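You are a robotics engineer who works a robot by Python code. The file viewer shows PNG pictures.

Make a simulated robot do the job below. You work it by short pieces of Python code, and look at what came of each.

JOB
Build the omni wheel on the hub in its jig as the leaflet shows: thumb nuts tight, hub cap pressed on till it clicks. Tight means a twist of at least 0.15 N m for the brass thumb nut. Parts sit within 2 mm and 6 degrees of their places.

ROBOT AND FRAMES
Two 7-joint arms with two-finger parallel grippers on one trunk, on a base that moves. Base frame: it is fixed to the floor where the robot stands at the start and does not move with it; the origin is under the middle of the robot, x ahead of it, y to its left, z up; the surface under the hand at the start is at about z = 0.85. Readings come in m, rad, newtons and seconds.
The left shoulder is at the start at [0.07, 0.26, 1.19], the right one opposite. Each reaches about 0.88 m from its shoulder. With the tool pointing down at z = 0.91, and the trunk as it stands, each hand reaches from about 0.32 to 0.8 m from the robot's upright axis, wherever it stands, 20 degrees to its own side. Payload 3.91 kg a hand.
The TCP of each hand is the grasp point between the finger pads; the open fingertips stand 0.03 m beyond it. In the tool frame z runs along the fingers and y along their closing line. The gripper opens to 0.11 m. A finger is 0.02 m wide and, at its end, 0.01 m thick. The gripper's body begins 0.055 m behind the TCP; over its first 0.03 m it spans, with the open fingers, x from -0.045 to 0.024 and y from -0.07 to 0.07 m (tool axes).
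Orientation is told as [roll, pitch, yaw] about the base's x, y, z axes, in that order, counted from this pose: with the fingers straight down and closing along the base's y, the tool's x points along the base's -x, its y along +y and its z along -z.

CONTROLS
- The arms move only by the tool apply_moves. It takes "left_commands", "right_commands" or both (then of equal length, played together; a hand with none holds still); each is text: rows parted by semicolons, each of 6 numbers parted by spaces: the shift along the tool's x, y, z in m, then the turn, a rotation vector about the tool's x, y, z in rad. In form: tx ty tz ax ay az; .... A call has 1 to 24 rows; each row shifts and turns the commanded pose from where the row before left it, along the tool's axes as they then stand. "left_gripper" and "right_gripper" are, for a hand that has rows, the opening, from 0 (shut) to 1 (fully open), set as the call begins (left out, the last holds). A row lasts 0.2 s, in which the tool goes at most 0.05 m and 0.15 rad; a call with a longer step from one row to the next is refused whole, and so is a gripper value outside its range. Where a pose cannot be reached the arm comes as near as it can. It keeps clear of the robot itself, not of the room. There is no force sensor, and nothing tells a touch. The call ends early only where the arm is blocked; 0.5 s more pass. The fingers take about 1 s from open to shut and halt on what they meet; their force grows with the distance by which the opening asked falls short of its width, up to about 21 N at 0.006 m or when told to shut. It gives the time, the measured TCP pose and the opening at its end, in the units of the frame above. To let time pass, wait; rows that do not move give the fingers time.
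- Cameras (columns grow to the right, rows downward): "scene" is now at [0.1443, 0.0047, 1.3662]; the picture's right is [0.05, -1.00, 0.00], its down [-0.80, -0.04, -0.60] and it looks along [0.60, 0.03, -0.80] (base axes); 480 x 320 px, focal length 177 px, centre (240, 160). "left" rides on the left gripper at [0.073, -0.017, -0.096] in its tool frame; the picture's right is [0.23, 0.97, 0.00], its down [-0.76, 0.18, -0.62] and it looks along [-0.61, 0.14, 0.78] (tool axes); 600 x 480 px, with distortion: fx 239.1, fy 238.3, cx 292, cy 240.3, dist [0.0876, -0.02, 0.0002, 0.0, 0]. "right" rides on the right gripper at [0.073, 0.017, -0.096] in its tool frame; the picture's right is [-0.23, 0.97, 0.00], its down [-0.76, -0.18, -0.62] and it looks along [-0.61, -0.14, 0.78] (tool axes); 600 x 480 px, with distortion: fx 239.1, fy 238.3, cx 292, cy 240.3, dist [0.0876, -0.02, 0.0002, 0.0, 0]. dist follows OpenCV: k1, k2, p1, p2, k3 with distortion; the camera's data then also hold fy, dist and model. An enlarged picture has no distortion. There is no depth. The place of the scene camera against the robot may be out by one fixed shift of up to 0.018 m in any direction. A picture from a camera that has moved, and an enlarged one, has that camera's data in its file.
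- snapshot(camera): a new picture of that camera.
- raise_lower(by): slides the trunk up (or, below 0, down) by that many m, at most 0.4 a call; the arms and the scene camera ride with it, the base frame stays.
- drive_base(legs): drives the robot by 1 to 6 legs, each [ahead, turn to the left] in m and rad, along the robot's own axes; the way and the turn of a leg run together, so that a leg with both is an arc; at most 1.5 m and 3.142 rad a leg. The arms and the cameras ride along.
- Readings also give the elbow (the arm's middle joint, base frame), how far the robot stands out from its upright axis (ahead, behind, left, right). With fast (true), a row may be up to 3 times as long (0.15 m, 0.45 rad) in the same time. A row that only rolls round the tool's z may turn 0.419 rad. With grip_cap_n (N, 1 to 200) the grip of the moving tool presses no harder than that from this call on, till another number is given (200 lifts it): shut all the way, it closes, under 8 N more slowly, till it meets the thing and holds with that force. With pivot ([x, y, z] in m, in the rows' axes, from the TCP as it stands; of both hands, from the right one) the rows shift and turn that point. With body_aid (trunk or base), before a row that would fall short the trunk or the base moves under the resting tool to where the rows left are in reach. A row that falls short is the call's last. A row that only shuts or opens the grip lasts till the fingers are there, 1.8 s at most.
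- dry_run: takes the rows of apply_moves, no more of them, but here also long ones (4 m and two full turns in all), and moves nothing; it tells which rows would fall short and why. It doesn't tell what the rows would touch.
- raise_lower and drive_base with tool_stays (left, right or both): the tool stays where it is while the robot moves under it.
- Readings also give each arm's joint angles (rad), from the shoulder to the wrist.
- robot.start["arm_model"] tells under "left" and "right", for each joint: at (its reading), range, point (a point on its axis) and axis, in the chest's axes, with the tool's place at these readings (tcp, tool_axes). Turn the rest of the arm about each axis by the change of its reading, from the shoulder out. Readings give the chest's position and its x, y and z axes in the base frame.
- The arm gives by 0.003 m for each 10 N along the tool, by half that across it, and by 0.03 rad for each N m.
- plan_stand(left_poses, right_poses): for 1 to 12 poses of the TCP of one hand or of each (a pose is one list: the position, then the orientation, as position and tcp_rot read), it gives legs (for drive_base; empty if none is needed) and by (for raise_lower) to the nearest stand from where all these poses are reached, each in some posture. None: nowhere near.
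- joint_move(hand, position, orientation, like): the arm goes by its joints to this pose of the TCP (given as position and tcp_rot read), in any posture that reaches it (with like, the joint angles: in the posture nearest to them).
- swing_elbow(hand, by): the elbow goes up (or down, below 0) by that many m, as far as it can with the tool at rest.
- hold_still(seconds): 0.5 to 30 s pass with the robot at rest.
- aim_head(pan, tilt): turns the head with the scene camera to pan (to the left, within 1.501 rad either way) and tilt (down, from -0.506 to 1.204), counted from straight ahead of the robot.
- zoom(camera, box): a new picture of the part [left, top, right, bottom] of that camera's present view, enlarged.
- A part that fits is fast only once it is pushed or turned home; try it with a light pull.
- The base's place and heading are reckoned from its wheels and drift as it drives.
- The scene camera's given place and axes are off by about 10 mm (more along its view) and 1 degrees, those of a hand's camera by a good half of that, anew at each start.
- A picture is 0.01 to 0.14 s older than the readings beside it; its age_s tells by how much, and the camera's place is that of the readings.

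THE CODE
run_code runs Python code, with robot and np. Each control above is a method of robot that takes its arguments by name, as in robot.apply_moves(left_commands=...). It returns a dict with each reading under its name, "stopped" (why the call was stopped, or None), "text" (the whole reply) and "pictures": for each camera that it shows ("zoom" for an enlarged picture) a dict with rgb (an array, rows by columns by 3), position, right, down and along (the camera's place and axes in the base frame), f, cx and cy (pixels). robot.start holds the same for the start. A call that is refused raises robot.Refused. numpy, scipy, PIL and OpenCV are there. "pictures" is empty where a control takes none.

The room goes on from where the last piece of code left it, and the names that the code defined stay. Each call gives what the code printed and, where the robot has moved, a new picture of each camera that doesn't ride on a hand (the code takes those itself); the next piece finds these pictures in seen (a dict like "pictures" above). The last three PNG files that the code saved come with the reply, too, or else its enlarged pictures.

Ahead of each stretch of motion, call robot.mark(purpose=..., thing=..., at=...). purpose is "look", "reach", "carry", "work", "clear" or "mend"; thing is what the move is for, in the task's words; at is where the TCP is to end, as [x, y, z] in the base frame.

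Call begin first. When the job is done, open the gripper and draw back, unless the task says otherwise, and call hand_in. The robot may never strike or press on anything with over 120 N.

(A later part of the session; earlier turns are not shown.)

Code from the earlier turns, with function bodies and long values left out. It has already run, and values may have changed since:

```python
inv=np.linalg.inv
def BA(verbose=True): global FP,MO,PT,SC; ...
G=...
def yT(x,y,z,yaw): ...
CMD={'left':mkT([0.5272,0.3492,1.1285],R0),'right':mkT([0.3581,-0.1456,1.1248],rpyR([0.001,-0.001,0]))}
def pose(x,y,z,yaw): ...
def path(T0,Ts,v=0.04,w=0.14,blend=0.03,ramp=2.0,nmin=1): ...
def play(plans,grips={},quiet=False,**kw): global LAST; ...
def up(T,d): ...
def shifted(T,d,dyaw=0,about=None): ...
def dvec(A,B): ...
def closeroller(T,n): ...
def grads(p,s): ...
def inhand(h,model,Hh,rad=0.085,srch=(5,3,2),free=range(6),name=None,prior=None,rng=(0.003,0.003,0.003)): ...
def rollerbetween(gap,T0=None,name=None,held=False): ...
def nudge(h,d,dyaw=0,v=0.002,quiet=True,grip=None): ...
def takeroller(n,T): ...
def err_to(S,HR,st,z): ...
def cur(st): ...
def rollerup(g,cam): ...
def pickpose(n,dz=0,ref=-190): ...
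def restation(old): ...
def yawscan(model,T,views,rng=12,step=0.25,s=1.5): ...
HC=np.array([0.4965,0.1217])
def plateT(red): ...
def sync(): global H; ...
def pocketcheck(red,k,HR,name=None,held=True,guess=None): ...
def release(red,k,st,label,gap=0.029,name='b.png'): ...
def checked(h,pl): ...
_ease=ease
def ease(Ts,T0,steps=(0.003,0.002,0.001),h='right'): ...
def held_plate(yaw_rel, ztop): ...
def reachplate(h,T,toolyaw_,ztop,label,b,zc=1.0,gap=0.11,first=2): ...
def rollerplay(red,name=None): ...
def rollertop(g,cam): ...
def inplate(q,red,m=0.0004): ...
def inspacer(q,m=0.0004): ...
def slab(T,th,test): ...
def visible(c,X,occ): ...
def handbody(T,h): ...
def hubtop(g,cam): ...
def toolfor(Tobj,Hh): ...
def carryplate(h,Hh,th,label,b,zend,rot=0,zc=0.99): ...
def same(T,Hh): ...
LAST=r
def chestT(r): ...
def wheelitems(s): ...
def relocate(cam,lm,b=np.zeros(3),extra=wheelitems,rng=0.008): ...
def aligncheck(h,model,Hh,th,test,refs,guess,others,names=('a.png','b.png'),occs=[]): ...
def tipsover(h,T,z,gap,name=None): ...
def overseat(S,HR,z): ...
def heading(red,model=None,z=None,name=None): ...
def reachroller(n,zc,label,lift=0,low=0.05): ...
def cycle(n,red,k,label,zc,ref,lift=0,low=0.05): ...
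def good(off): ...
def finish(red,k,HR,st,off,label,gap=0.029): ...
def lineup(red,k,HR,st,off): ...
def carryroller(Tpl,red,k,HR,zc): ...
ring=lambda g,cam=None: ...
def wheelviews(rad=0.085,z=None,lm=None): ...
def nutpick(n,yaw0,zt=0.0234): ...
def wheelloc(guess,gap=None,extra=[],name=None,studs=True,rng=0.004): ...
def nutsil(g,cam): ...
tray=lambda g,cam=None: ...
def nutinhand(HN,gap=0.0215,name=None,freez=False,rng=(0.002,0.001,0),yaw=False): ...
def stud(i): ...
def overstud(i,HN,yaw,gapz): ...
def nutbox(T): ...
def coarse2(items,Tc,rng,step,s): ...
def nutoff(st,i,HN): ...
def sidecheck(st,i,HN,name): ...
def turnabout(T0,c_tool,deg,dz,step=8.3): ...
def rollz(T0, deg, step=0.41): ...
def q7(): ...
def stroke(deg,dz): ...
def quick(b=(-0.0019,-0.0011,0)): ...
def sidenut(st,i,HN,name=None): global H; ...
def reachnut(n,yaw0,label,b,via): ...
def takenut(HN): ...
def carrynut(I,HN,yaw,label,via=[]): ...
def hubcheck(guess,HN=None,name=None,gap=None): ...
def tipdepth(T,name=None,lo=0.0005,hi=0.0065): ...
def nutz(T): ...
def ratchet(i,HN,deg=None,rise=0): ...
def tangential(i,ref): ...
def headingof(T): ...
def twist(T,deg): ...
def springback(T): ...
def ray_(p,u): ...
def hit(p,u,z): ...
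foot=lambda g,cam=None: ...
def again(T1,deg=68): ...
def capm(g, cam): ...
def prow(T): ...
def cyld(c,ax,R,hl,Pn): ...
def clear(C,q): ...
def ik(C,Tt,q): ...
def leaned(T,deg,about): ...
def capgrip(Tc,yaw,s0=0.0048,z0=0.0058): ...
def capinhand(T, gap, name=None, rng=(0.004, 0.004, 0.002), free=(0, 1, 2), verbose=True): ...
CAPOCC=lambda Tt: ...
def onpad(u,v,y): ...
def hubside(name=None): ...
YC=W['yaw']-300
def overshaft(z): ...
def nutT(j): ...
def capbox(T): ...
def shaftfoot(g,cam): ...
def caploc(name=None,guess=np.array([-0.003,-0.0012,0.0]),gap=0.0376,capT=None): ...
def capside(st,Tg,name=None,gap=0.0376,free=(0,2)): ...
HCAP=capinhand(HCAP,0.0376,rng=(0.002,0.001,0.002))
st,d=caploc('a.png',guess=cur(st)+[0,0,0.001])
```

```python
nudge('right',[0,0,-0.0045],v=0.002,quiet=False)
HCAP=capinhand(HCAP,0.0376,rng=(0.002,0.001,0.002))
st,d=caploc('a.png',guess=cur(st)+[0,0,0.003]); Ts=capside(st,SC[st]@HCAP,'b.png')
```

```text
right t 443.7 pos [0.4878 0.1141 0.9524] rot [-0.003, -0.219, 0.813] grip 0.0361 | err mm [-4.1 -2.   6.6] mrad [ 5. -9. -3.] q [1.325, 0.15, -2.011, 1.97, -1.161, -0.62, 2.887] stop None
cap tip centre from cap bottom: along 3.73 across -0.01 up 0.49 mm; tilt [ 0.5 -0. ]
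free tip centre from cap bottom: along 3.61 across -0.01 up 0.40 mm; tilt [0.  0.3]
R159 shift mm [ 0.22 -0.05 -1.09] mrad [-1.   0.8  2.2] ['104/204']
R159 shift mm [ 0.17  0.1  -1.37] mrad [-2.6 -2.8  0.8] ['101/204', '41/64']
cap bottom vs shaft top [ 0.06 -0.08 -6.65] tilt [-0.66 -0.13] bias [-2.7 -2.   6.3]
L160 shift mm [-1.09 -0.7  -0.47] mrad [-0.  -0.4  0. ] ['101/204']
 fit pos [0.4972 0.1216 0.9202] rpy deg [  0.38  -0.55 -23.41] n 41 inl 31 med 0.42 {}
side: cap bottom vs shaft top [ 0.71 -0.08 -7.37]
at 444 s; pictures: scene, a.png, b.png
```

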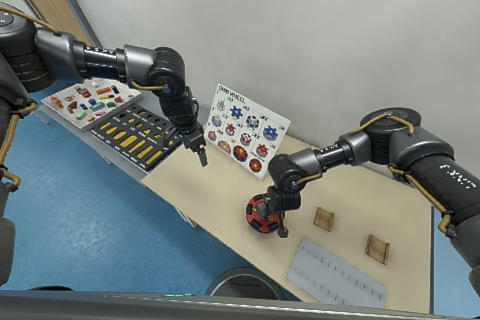

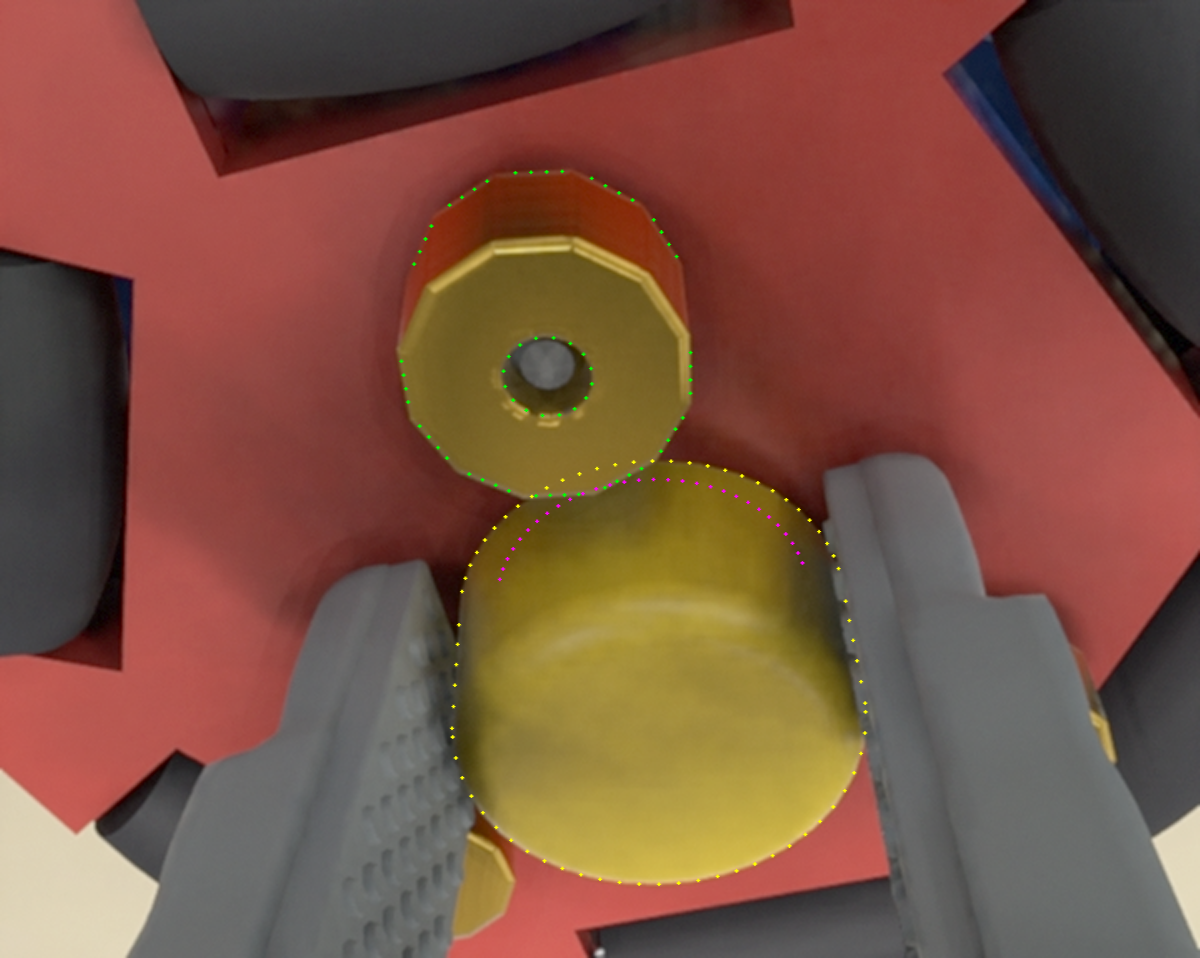

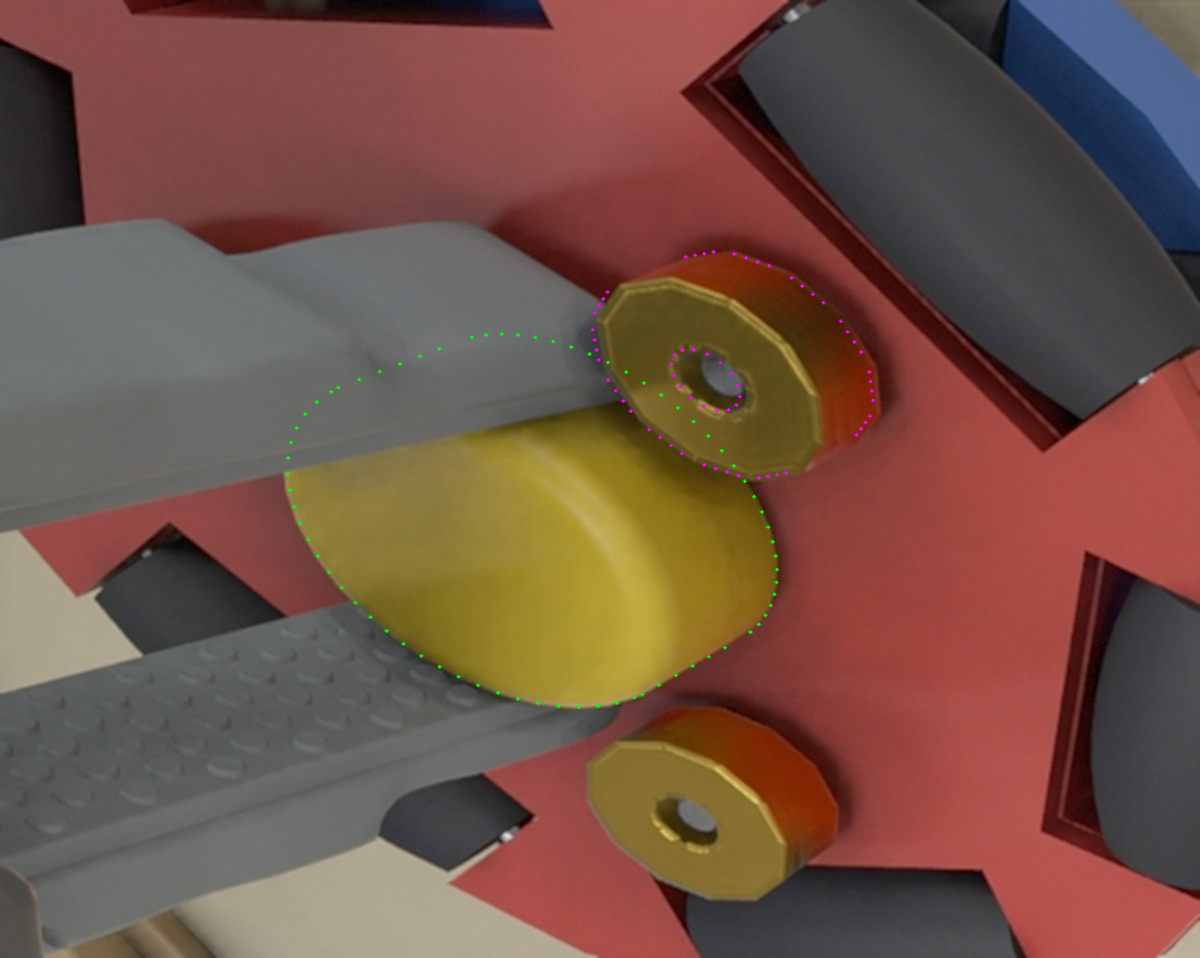

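```python
robot.mark(purpose='work',thing='hub cap (light pull)',at=list(up(shifted(CMD['right'],[-0.003,-0.002,0]),0.0076)[:3,3]))
nudge('right',[0,0,0.0076],v=0.002,quiet=False)
HCAP=capinhand(HCAP,0.0376,rng=(0.002,0.001,0.002))
st,d=caploc('a.png',guess=cur(st)*[1,1,0]); Ts=capside(st,SC[st]@HCAP,'b.png')
```

```text
right t 445.2 pos [0.4879 0.1143 0.9525] rot [0.0, -0.208, 0.809] grip 0.0361 | err mm [-4.  -1.8 -0.9] mrad [-1.  1. -6.] q [1.326, 0.148, -2.007, 1.97, -1.168, -0.607, 2.897] stop None
cap tip centre from cap bottom: along 3.59 across -0.05 up 0.36 mm; tilt [-0.1 -0. ]
free tip centre from cap bottom: along 3.80 across 0.10 up 0.56 mm; tilt [0.  1.3]
R161 shift mm [ 0.25 -0.01 -0.89] mrad [-1.2 -0.9  3.7] ['104/204']
R161 shift mm [ 0.18  0.19 -1.22] mrad [-3.2 -5.4  1.7] ['97/204', '41/64']
cap bottom vs shaft top [-0.1  -0.19 -6.48] tilt [-0.25  0.25] bias [-2.6 -1.8 -1.2]
L162 shift mm [-0.37 -0.13 -0.51] mrad [-0.1 -0.   1.1] ['101/204']
 fit pos [0.4971 0.1215 0.9203] rpy deg [ -0.12  -0.33 -23.55] n 41 inl 34 med 0.38 {}
side: cap bottom vs shaft top [ 0.63 -0.19 -7.26]
at 445 s; pictures: scene, a.png, b.png
```

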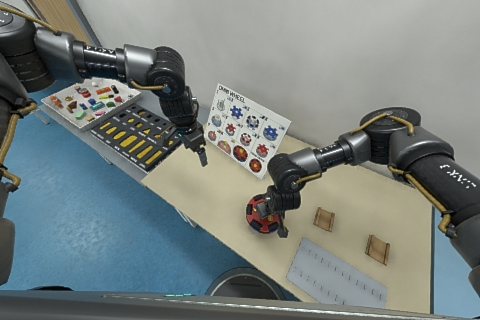

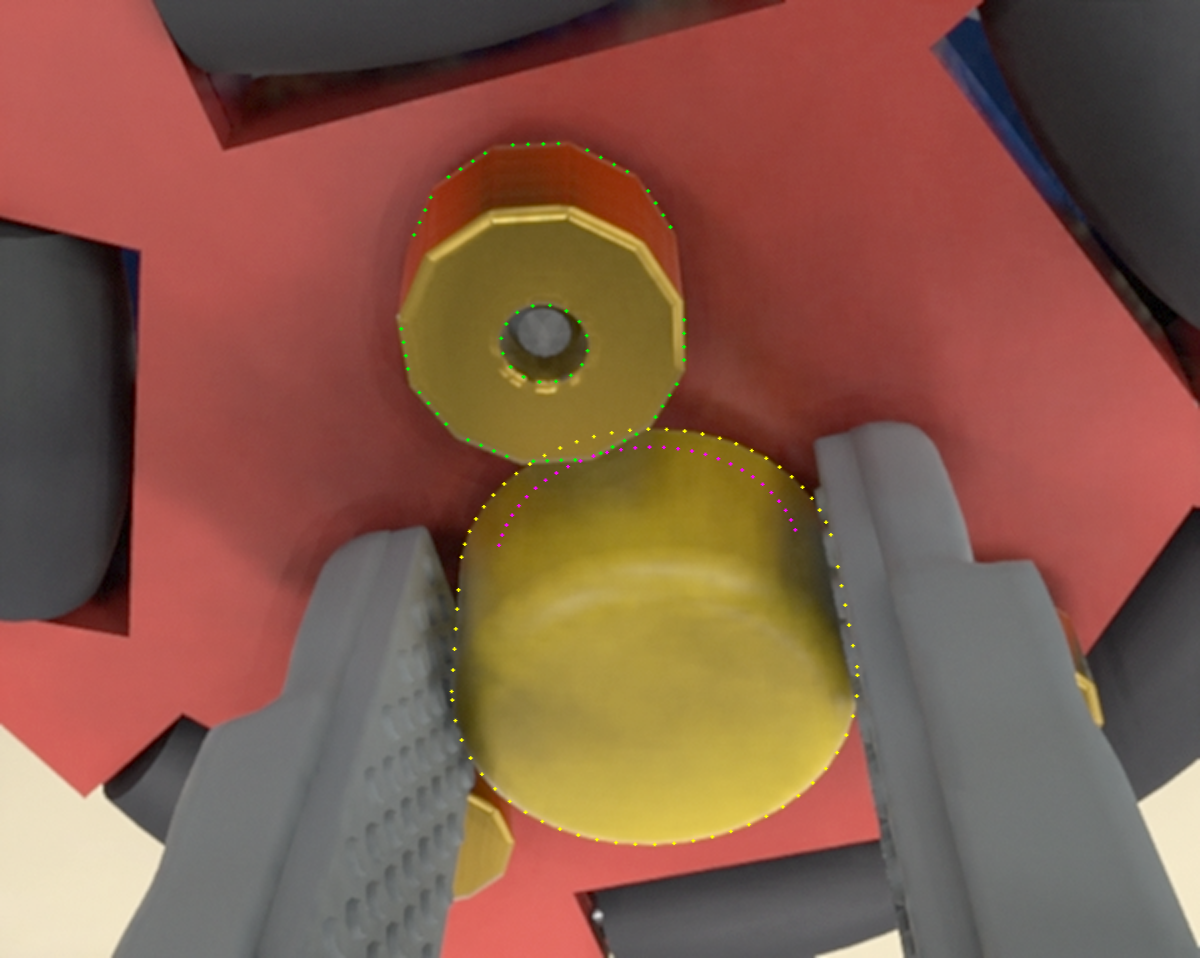

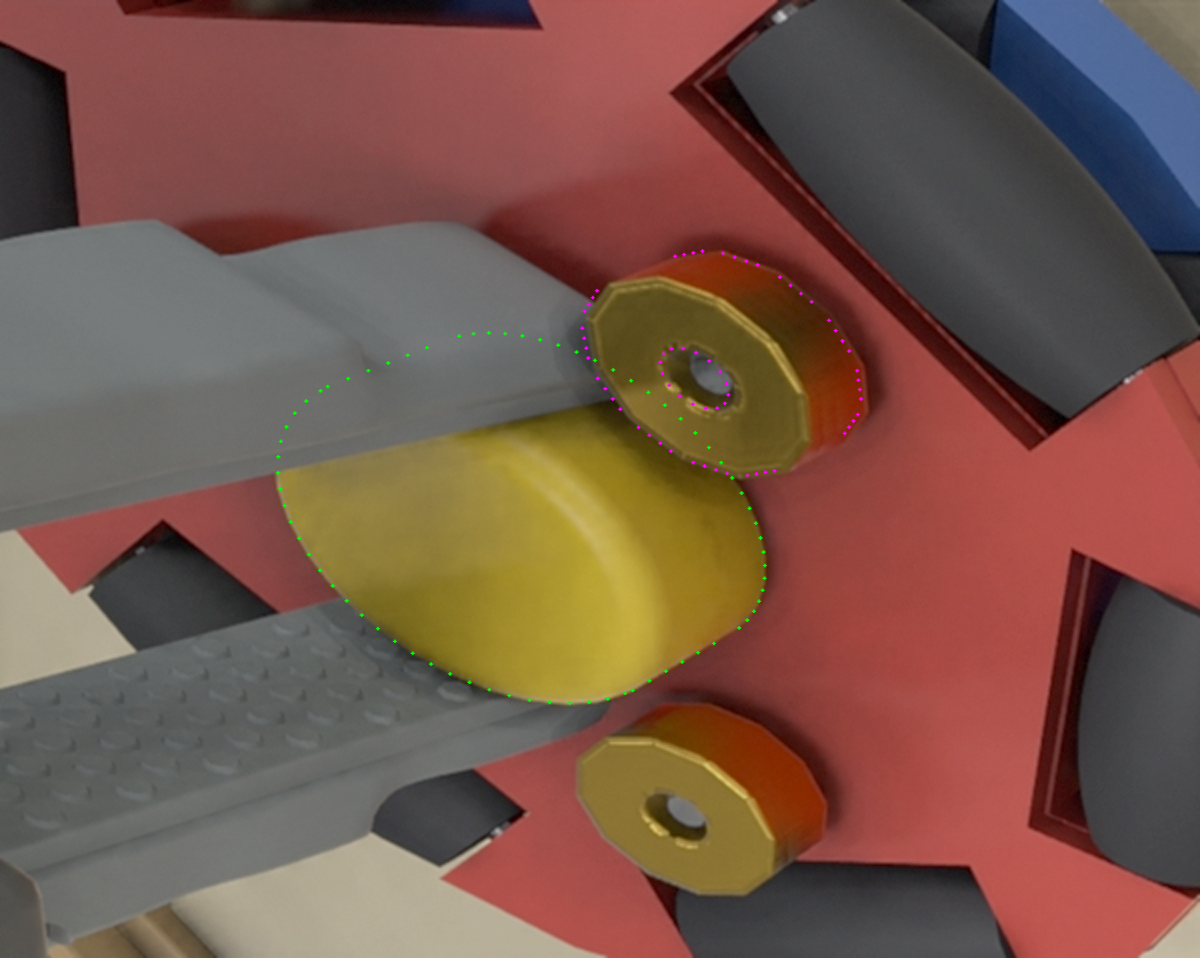

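```python
pl=[CMD['right']]*2+path(CMD['right'],[up(CMD['right'],0.004)],v=0.002)
r=play({'right':pl},{'right':0},grip_cap_n=7)
HCAP=capinhand(HCAP,0.0376,rng=(0.002,0.001,0.005))
st,d=caploc('a.png',guess=cur(st)); Ts=capside(st,SC[st]@HCAP,'b.png')
```

```text
right t 447.0 pos [0.4877 0.1143 0.9577] rot [0.0, -0.206, 0.809] grip 0.0364 | err mm [-4.2 -1.8  0.3] mrad [-2.  2. -6.] q [1.335, 0.15, -2.0, 1.979, -1.176, -0.599, 2.906] stop None
cap tip centre from cap bottom: along 3.55 across -0.04 up 1.09 mm; tilt [-0.2 -0. ]
free tip centre from cap bottom: along 3.62 across 0.09 up 1.18 mm; tilt [-0.6  1.2]
R163 shift mm [-0.08 -0.18  1.12] mrad [-0.2 -0.2 -1.7] ['107/204']
R163 shift mm [-0.22 -0.    0.65] mrad [ 0.1 -7.7 -3.6] ['91/204', '47/64']
cap bottom vs shaft top [ 0.55 -0.21 -2.54] tilt [-0.3   0.14] bias [-2.  -1.8 -0.6]
L164 shift mm [-0.21 -0.05 -0.81] mrad [-0.5 -1.2 -0.7] ['103/204']
 fit pos [0.4978 0.1215 0.9243] rpy deg [ -0.    -0.33 -23.86] n 43 inl 36 med 0.39 {}
side: cap bottom vs shaft top [ 1.32 -0.21 -3.34]
at 447 s; pictures: scene, a.png, b.png
```

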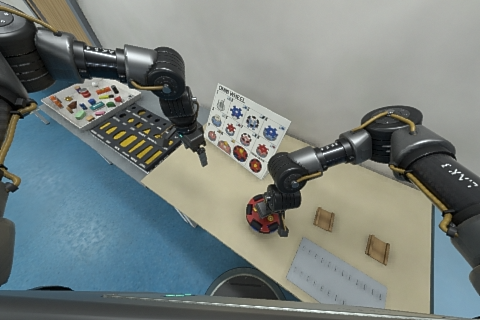

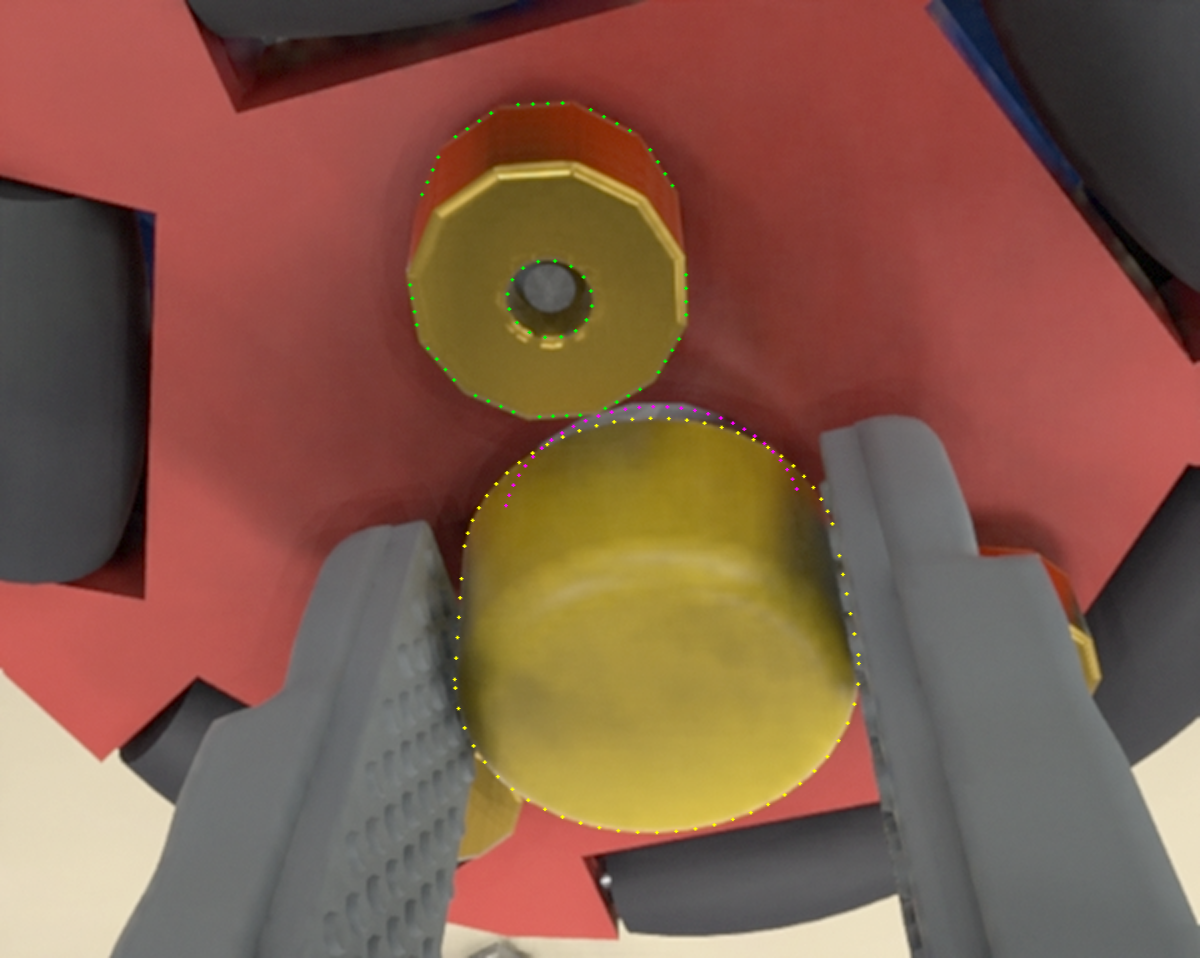

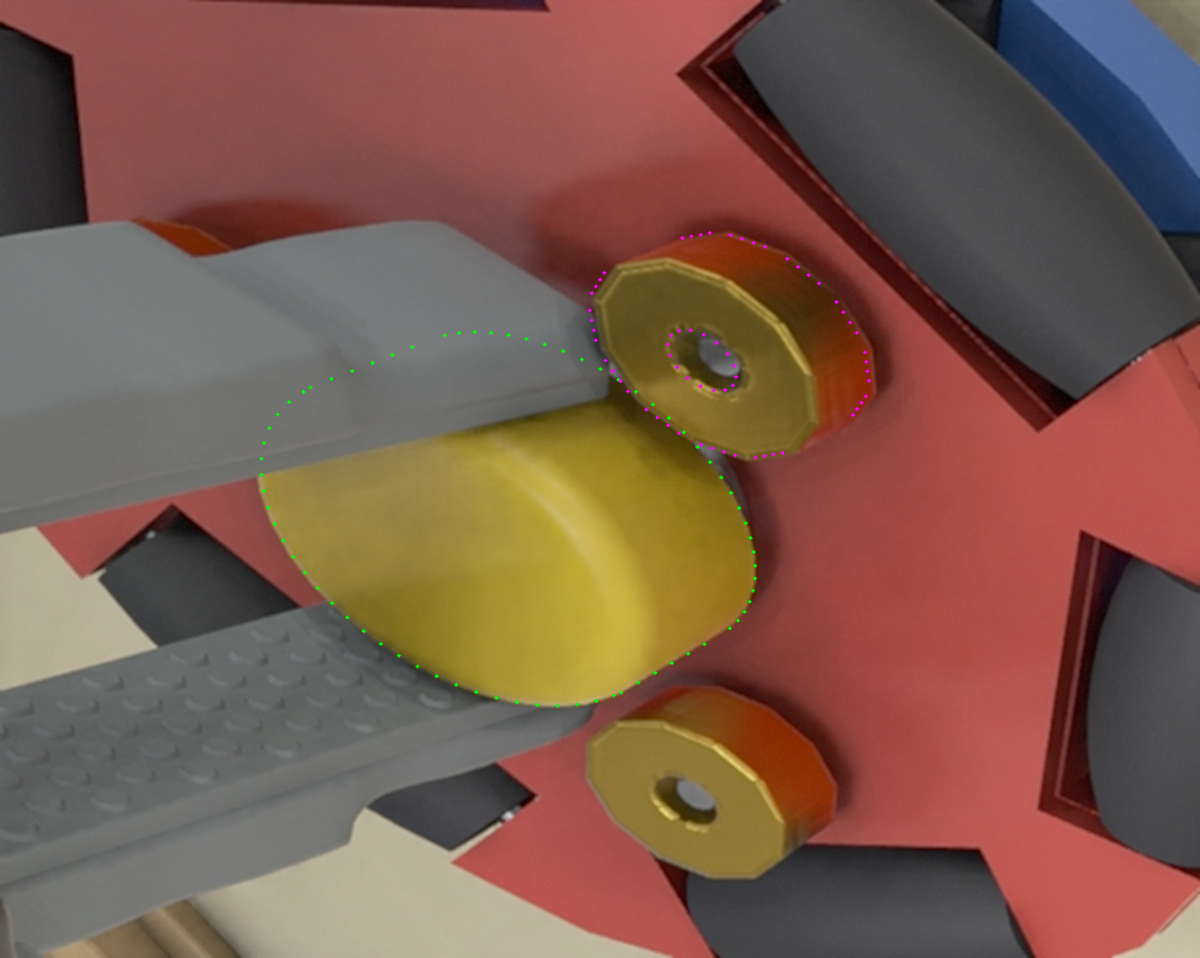

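```python
robot.mark(purpose='mend',thing='hub cap (lift clear and set on again)',at=list(up(shifted(CMD['right'],[-0.003,-0.002,0]),-0.004)[:3,3]))
pl=[CMD['right']]+path(CMD['right'],[up(CMD['right'],0.011)],v=0.005)
r=play({'right':pl},{'right':0},grip_cap_n=200)
HCAP=capinhand(HCAP,0.0376,rng=(0.002,0.001,0.002))
st,d=caploc('a.png',guess=cur(st)*[1,1,0]); Ts=capside(st,SC[st]@HCAP,'b.png')
```

```text
right t 448.5 pos [0.4883 0.1154 0.9687] rot [0.0, -0.206, 0.809] grip 0.0359 | err mm [-3.6 -0.7  0.3] mrad [-2.  2. -6.] q [1.37, 0.141, -2.005, 2.011, -1.185, -0.578, 2.948] stop None
cap tip centre from cap bottom: along 3.84 across 0.06 up 1.31 mm; tilt [-0.2 -0. ]
free tip centre from cap bottom: along 3.56 across 0.01 up 1.09 mm; tilt [-0.9  0.2]
R165 shift mm [-0.24 -0.15  0.36] mrad [ 2.4  0.7 -3.1] ['99/204']
R165 shift mm [-0.51  0.14 -0.22] mrad [ 0.2 -7.1 -2.9] ['90/204', '43/64']
cap bottom vs shaft top [0.29 0.08 8.59] tilt [-0.27  0.13] bias [-2.5 -1.7 -0.2]
L166 shift mm [-0.59  0.12 -0.67] mrad [-0.9 -1.9 -0.2] ['99/204']
 fit pos [0.4973 0.1218 0.936 ] rpy deg [ -0.01  -0.3  -23.81] n 49 inl 41 med 0.26 {}
side: cap bottom vs shaft top [0.8  0.08 8.43]
at 448 s; pictures: scene, a.png, b.png
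```

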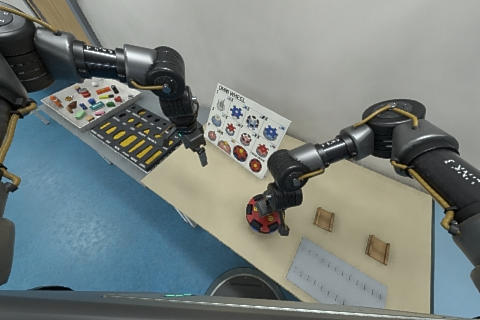

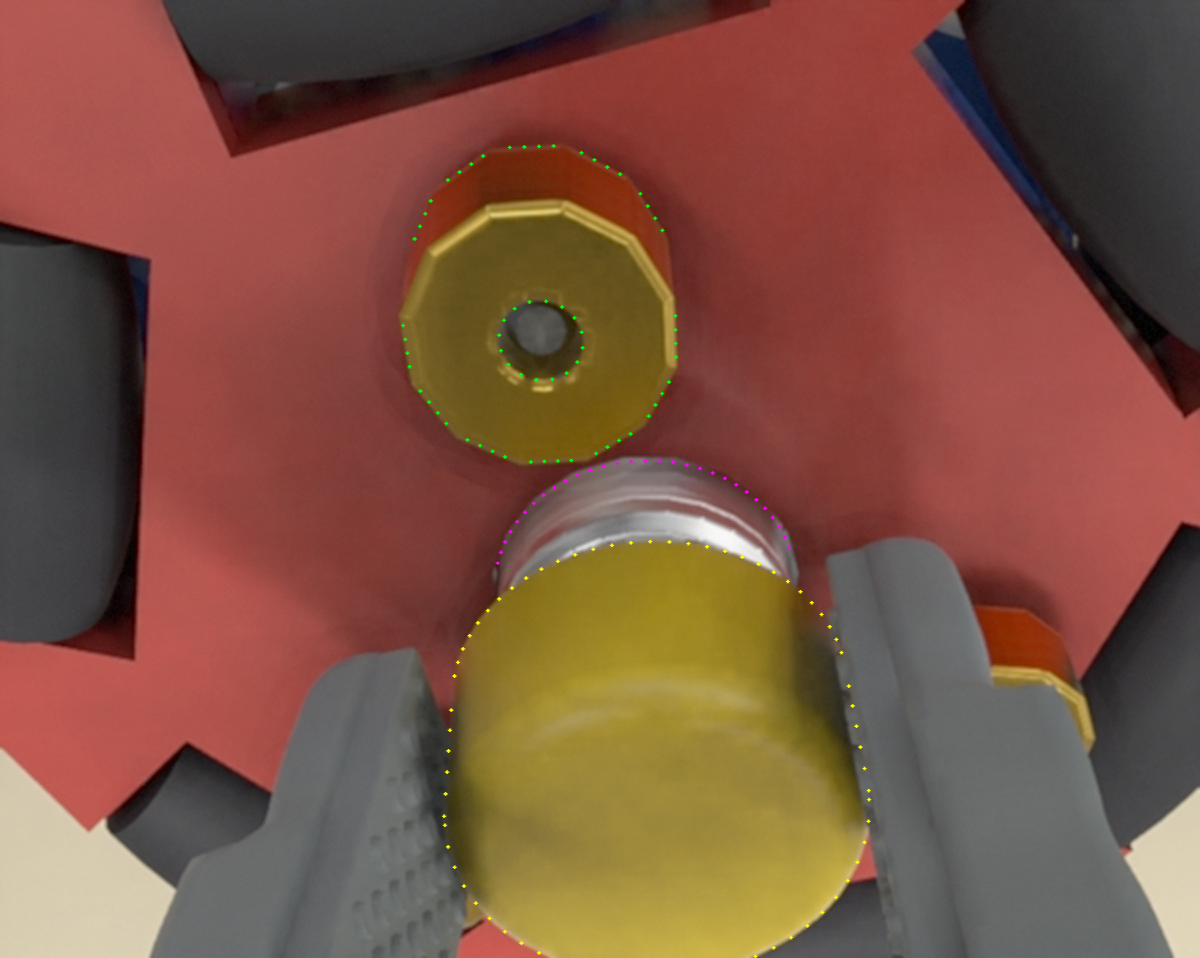

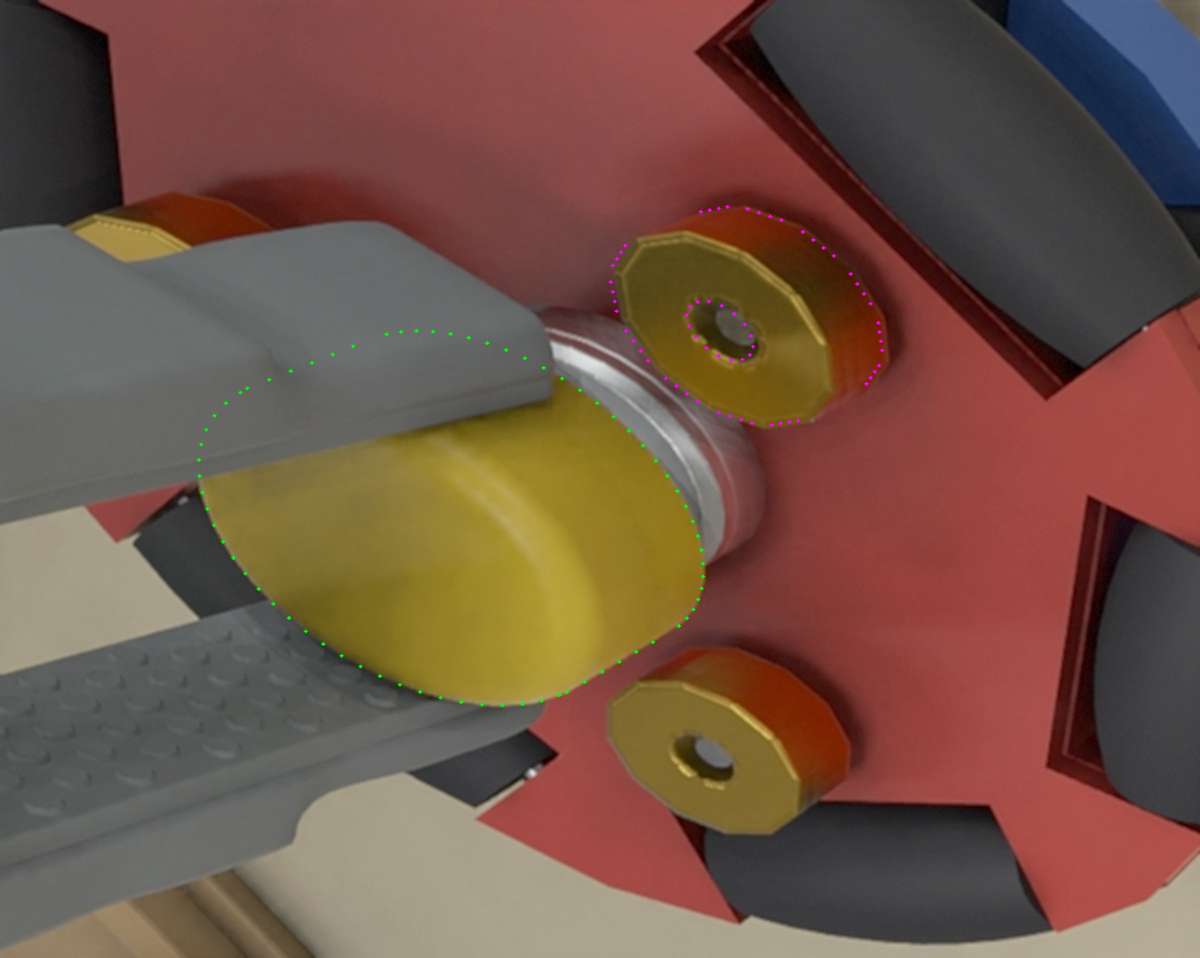

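```python
pl=_ease([shifted(CMD['right'],[-0.0004,-0.0001,-0.016])],CMD['right'],(0.003,0.002,0.0015,0.001))
r=play({'right':pl})
HCAP=capinhand(HCAP,0.0376,rng=(0.002,0.001,0.002))
st,d=caploc('a.png',guess=cur(st)*[1,1,0]+[0,0,0.001]); Ts=capside(st,SC[st]@HCAP,'b.png')
```

```text
right t 449.7 pos [0.4895 0.1158 0.9534] rot [0.0, -0.208, 0.809] grip 0.0359 | err mm [-2.  -0.2  1. ] mrad [-1.  1. -6.] q [1.339, 0.145, -2.014, 1.972, -1.161, -0.599, 2.902] stop None
cap tip centre from cap bottom: along 3.51 across -0.04 up 1.05 mm; tilt [-0.1 -0. ]
free tip centre from cap bottom: along 3.46 across -0.06 up 1.01 mm; tilt [-0.2 -0.1]
R167 shift mm [-0.35  0.11  0.14] mrad [-1.9 -0.  -2. ] ['102/204']
R167 shift mm [-0.45  0.3  -0.24] mrad [-2.6 -6.  -3.7] ['96/204', '43/64']
cap bottom vs shaft top [ 0.35  0.16 -5.39] tilt [-0.29  0.21] bias [-1.7 -1.3  1.6]
L168 shift mm [-0.35 -0.26 -0.73] mrad [-0.6 -1.4 -0.7] ['100/204']
 fit pos [0.4976 0.1219 0.9215] rpy deg [ -0.08  -0.35 -23.86] n 42 inl 34 med 0.40 {}
side: cap bottom vs shaft top [ 1.09  0.16 -6.13]
at 450 s; pictures: scene, a.png, b.png
```

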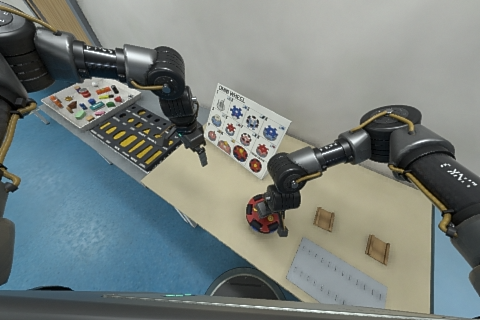

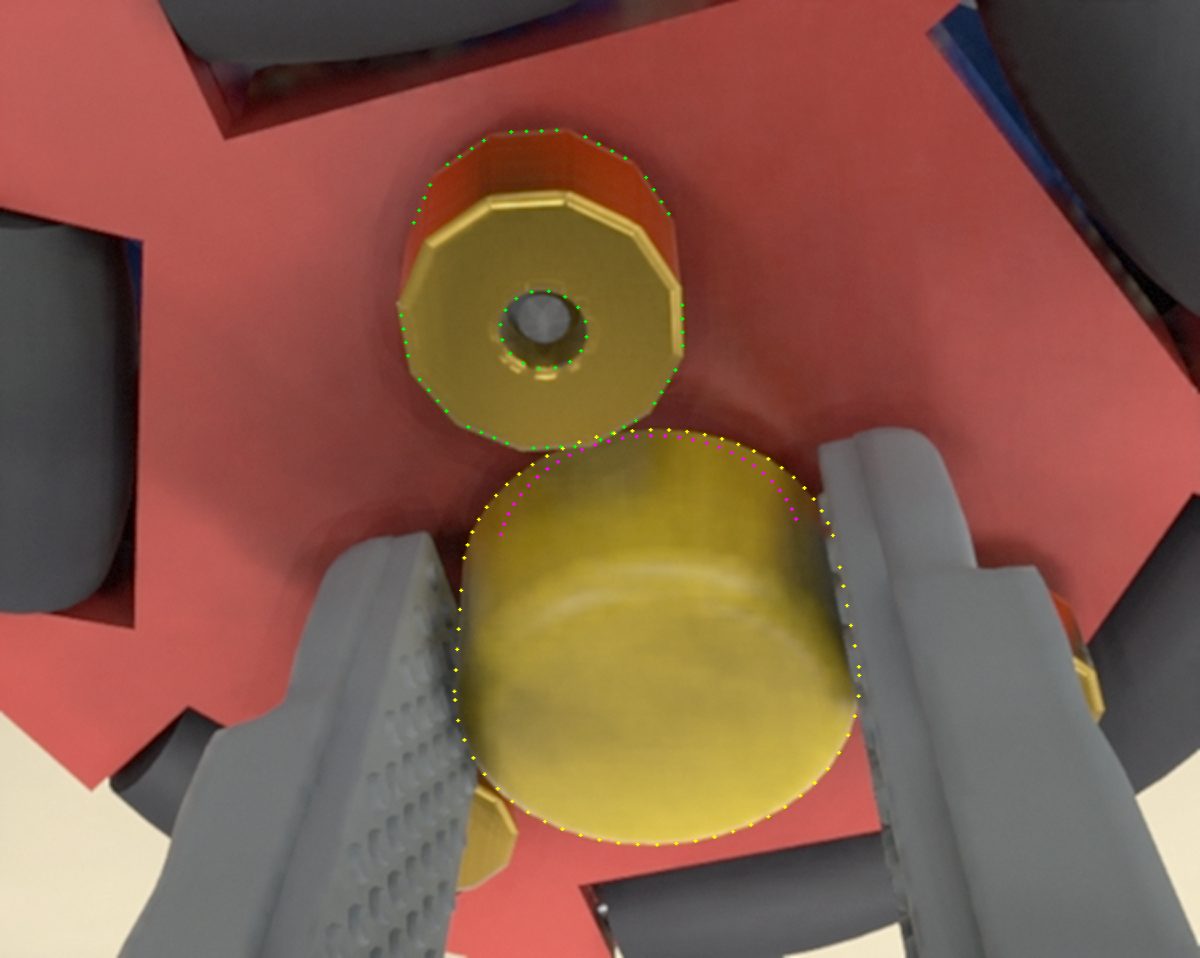

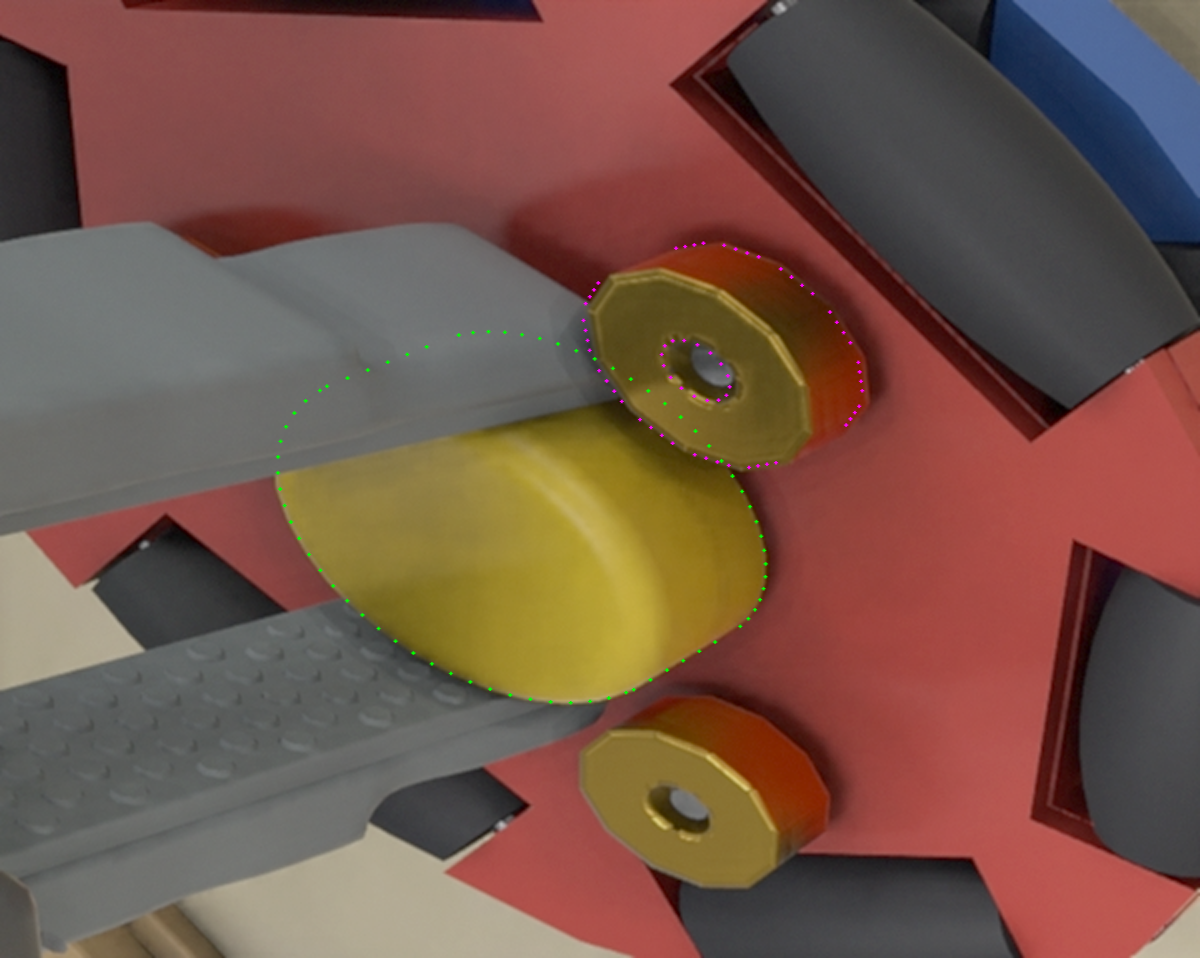

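```python
bh=np.array([-0.0025,-0.0015,0.0004])
Tv=lambda z: shifted(pose(*HC,z,YC),-bh)
robot.mark(purpose='reach',thing='hub cap (top)',at=[HC[0],HC[1],0.977])
play({'right':[up(CMD['right'],0.0008)]*2},{'right':0.0415},quiet=True)
play({'right':checked('right',path(CMD['right'],[up(CMD['right'],0.028),Tv(0.982)],v=0.02,blend=0.004))},quiet=True)
r=play({'right':path(CMD['right'],[Tv(0.978)],v=0.002)+[Tv(0.978)]*2},{'right':0.0})
CAPW=yT(*HC,0.9215,0); HCAP=inv(shifted(CMD['right'],bh))@CAPW
st,d=caploc('a.png',guess=bh,gap=0.001,capT=CAPW); Ts=capside(st,CAPW,'b.png',gap=0.001)
print('tip over cap',((SC[st]@[0,0,0.0314,1])[:3]-Ts[:3,3]-[0,0,G['capH']])*1000)
```

```text
right t 453.8 pos [0.4957 0.1222 0.9773] rot [-0.001, -0.004, 0.809] grip 0.0 | err mm [-3.3 -1.  -0.3] mrad [ 2. -3. -6.] q [1.401, 0.112, -1.944, 1.859, -1.237, -0.274, 2.854] stop None
R169 shift mm [-0.09  0.07 -0.77] mrad [-1.  -0.2 -0.6] ['100/204']
R169 shift mm [-0.45  0.14 -1.18] mrad [-3.3 -5.9 -3.1] ['95/204', '60/64']
cap bottom vs shaft top [ 0.88  0.07 -6.48] tilt [-0.54  0.07] bias [-2.1 -1.4  0. ]
L170 shift mm [-0.35 -0.01 -0.71] mrad [-0.7 -1.6 -0.3] ['102/204']
 fit pos [0.4973 0.1217 0.9212] rpy deg [0. 0. 0.] n 40 inl 32 med 0.27 {}
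side: cap bottom vs shaft top [ 0.76  0.   -6.4 ]
tip over cap [-0.1112  0.1003  4.6441]
at 454 s; pictures: scene, a.png, b.png
```

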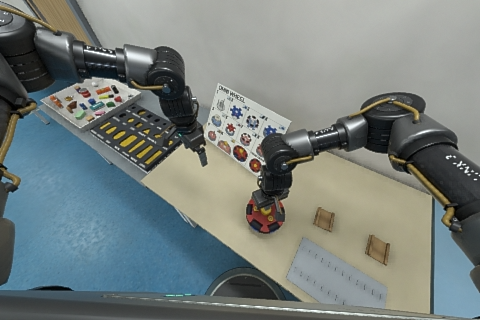

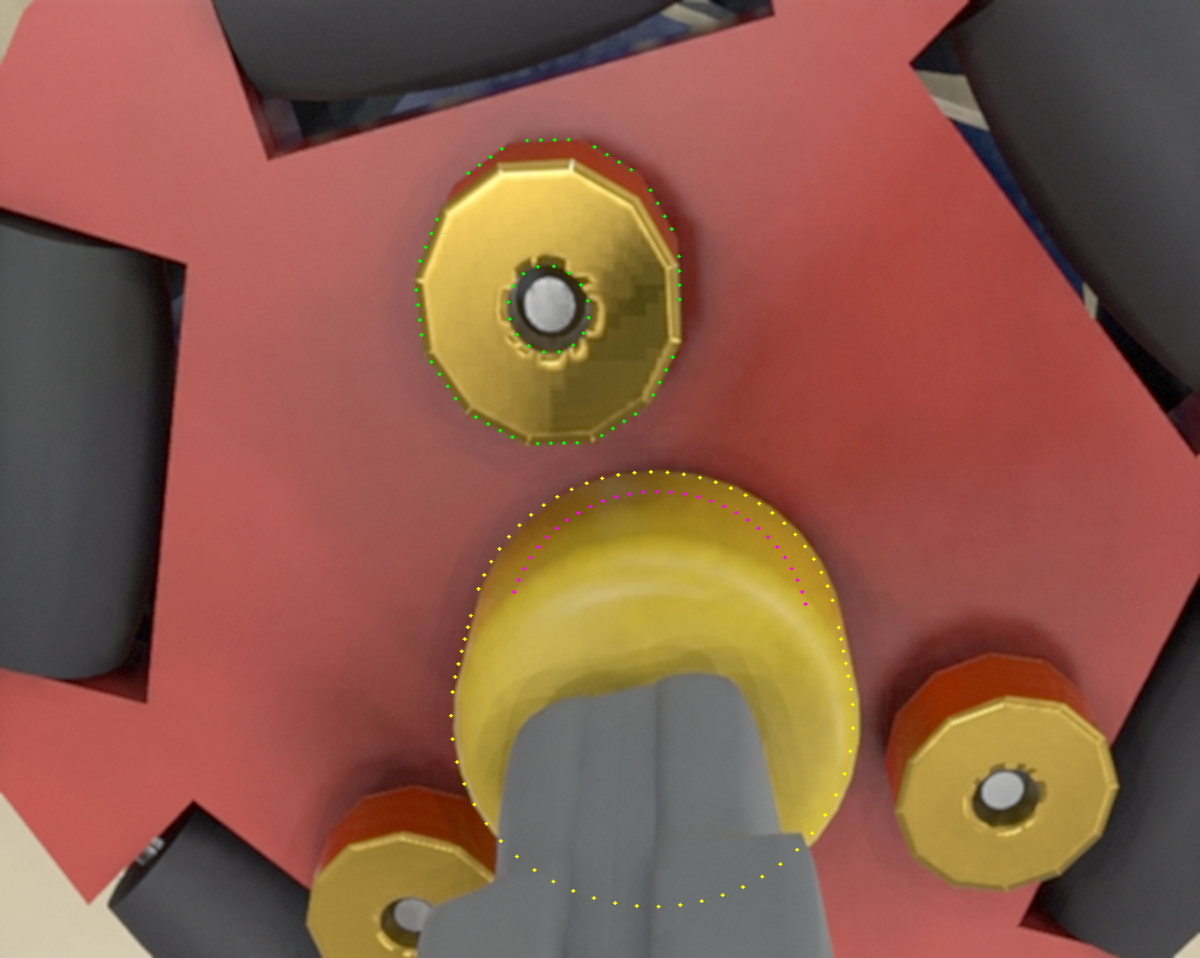

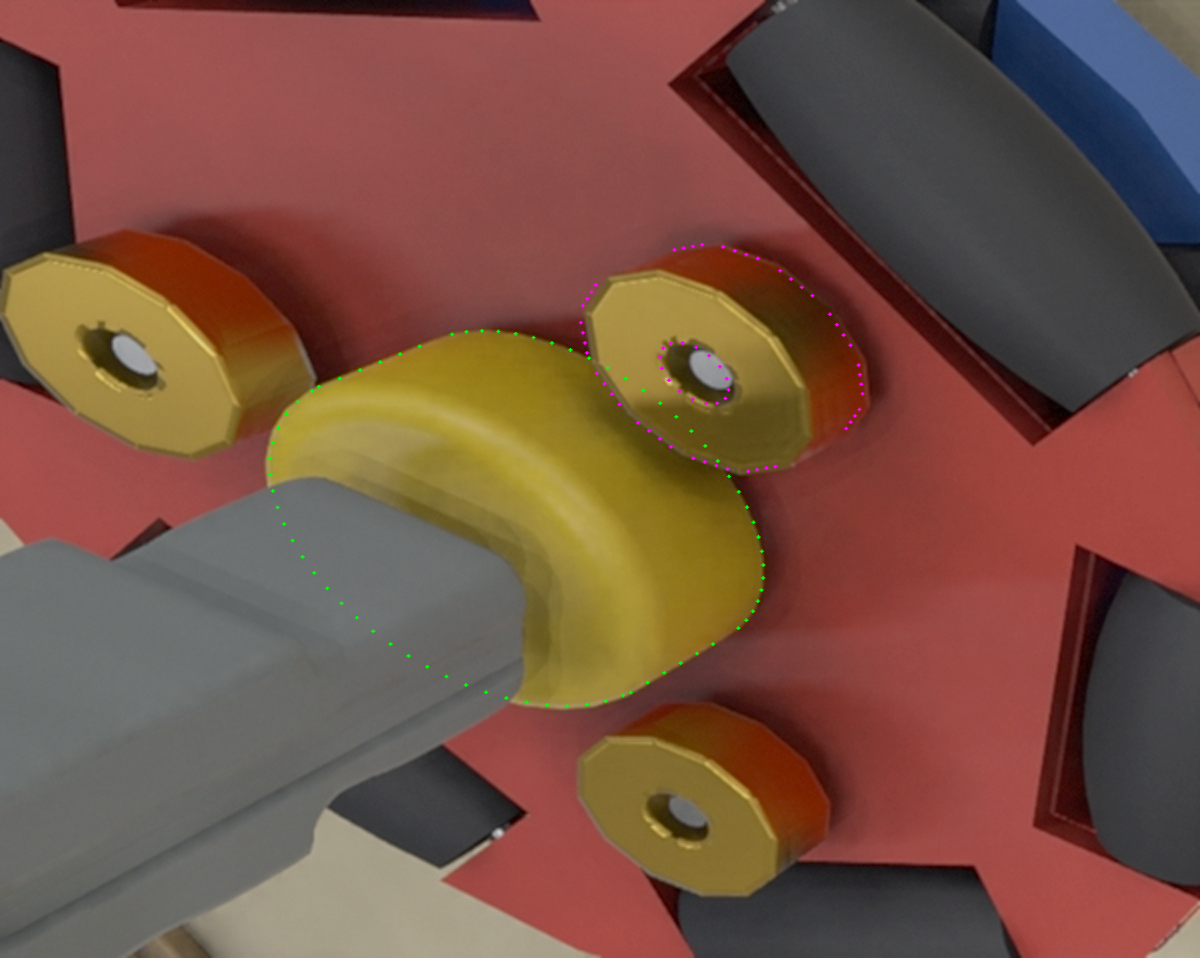

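```python
robot.mark(purpose='work',thing='hub cap (press till it clicks)',at=[HC[0],HC[1],0.971])
ZP0=CMD['right'].copy()
r=nudge('right',[0,0,-0.0168],v=0.003,quiet=False)
HCAP=inv(shifted(CMD['right'],bh+[0,0,0.011]))@up(CAPW,-0.001)
st,d=caploc('a.png',guess=bh+[0,0,LAST['right_position'][2]-CMD['right'][2,3]-0.0004],gap=0.001,capT=CAPW); Ts=capside(st,up(CAPW,-0.001),'b.png',gap=0.001)
print('tip over cap',((SC[st]@[0,0,0.0314,1])[:3]-Ts[:3,3]-[0,0,G['capH']])*1000)
```

```text
right t 455.5 pos [0.4958 0.122  0.9711] rot [-0.002, -0.004, 0.809] grip 0.0 | err mm [-3.2 -1.2 10.3] mrad [ 2. -4. -6.] q [1.388, 0.11, -1.948, 1.836, -1.232, -0.281, 2.833] stop None
R171 shift mm [-0.13  0.11 -0.27] mrad [-4.2 -0.6 -2.4] ['103/204']
R171 shift mm [-0.43  0.05 -0.43] mrad [-3.4 -5.7 -3. ] ['98/204', '60/64']
cap bottom vs shaft top [ 0.88 -0.05 -7.82] tilt [-0.57  0.11] bias [-2.1 -1.5 10.7]
L172 shift mm [-1.19 -1.02 -0.43] mrad [-0.5 -1.5 -1.9] ['101/204']
 fit pos [0.497  0.1217 0.9203] rpy deg [0. 0. 0.] n 34 inl 31 med 0.18 {}
side: cap bottom vs shaft top [ 0.46  0.   -7.35]
tip over cap [ 0.2264 -0.0118 -0.5529]
at 456 s; pictures: scene, a.png, b.png
```

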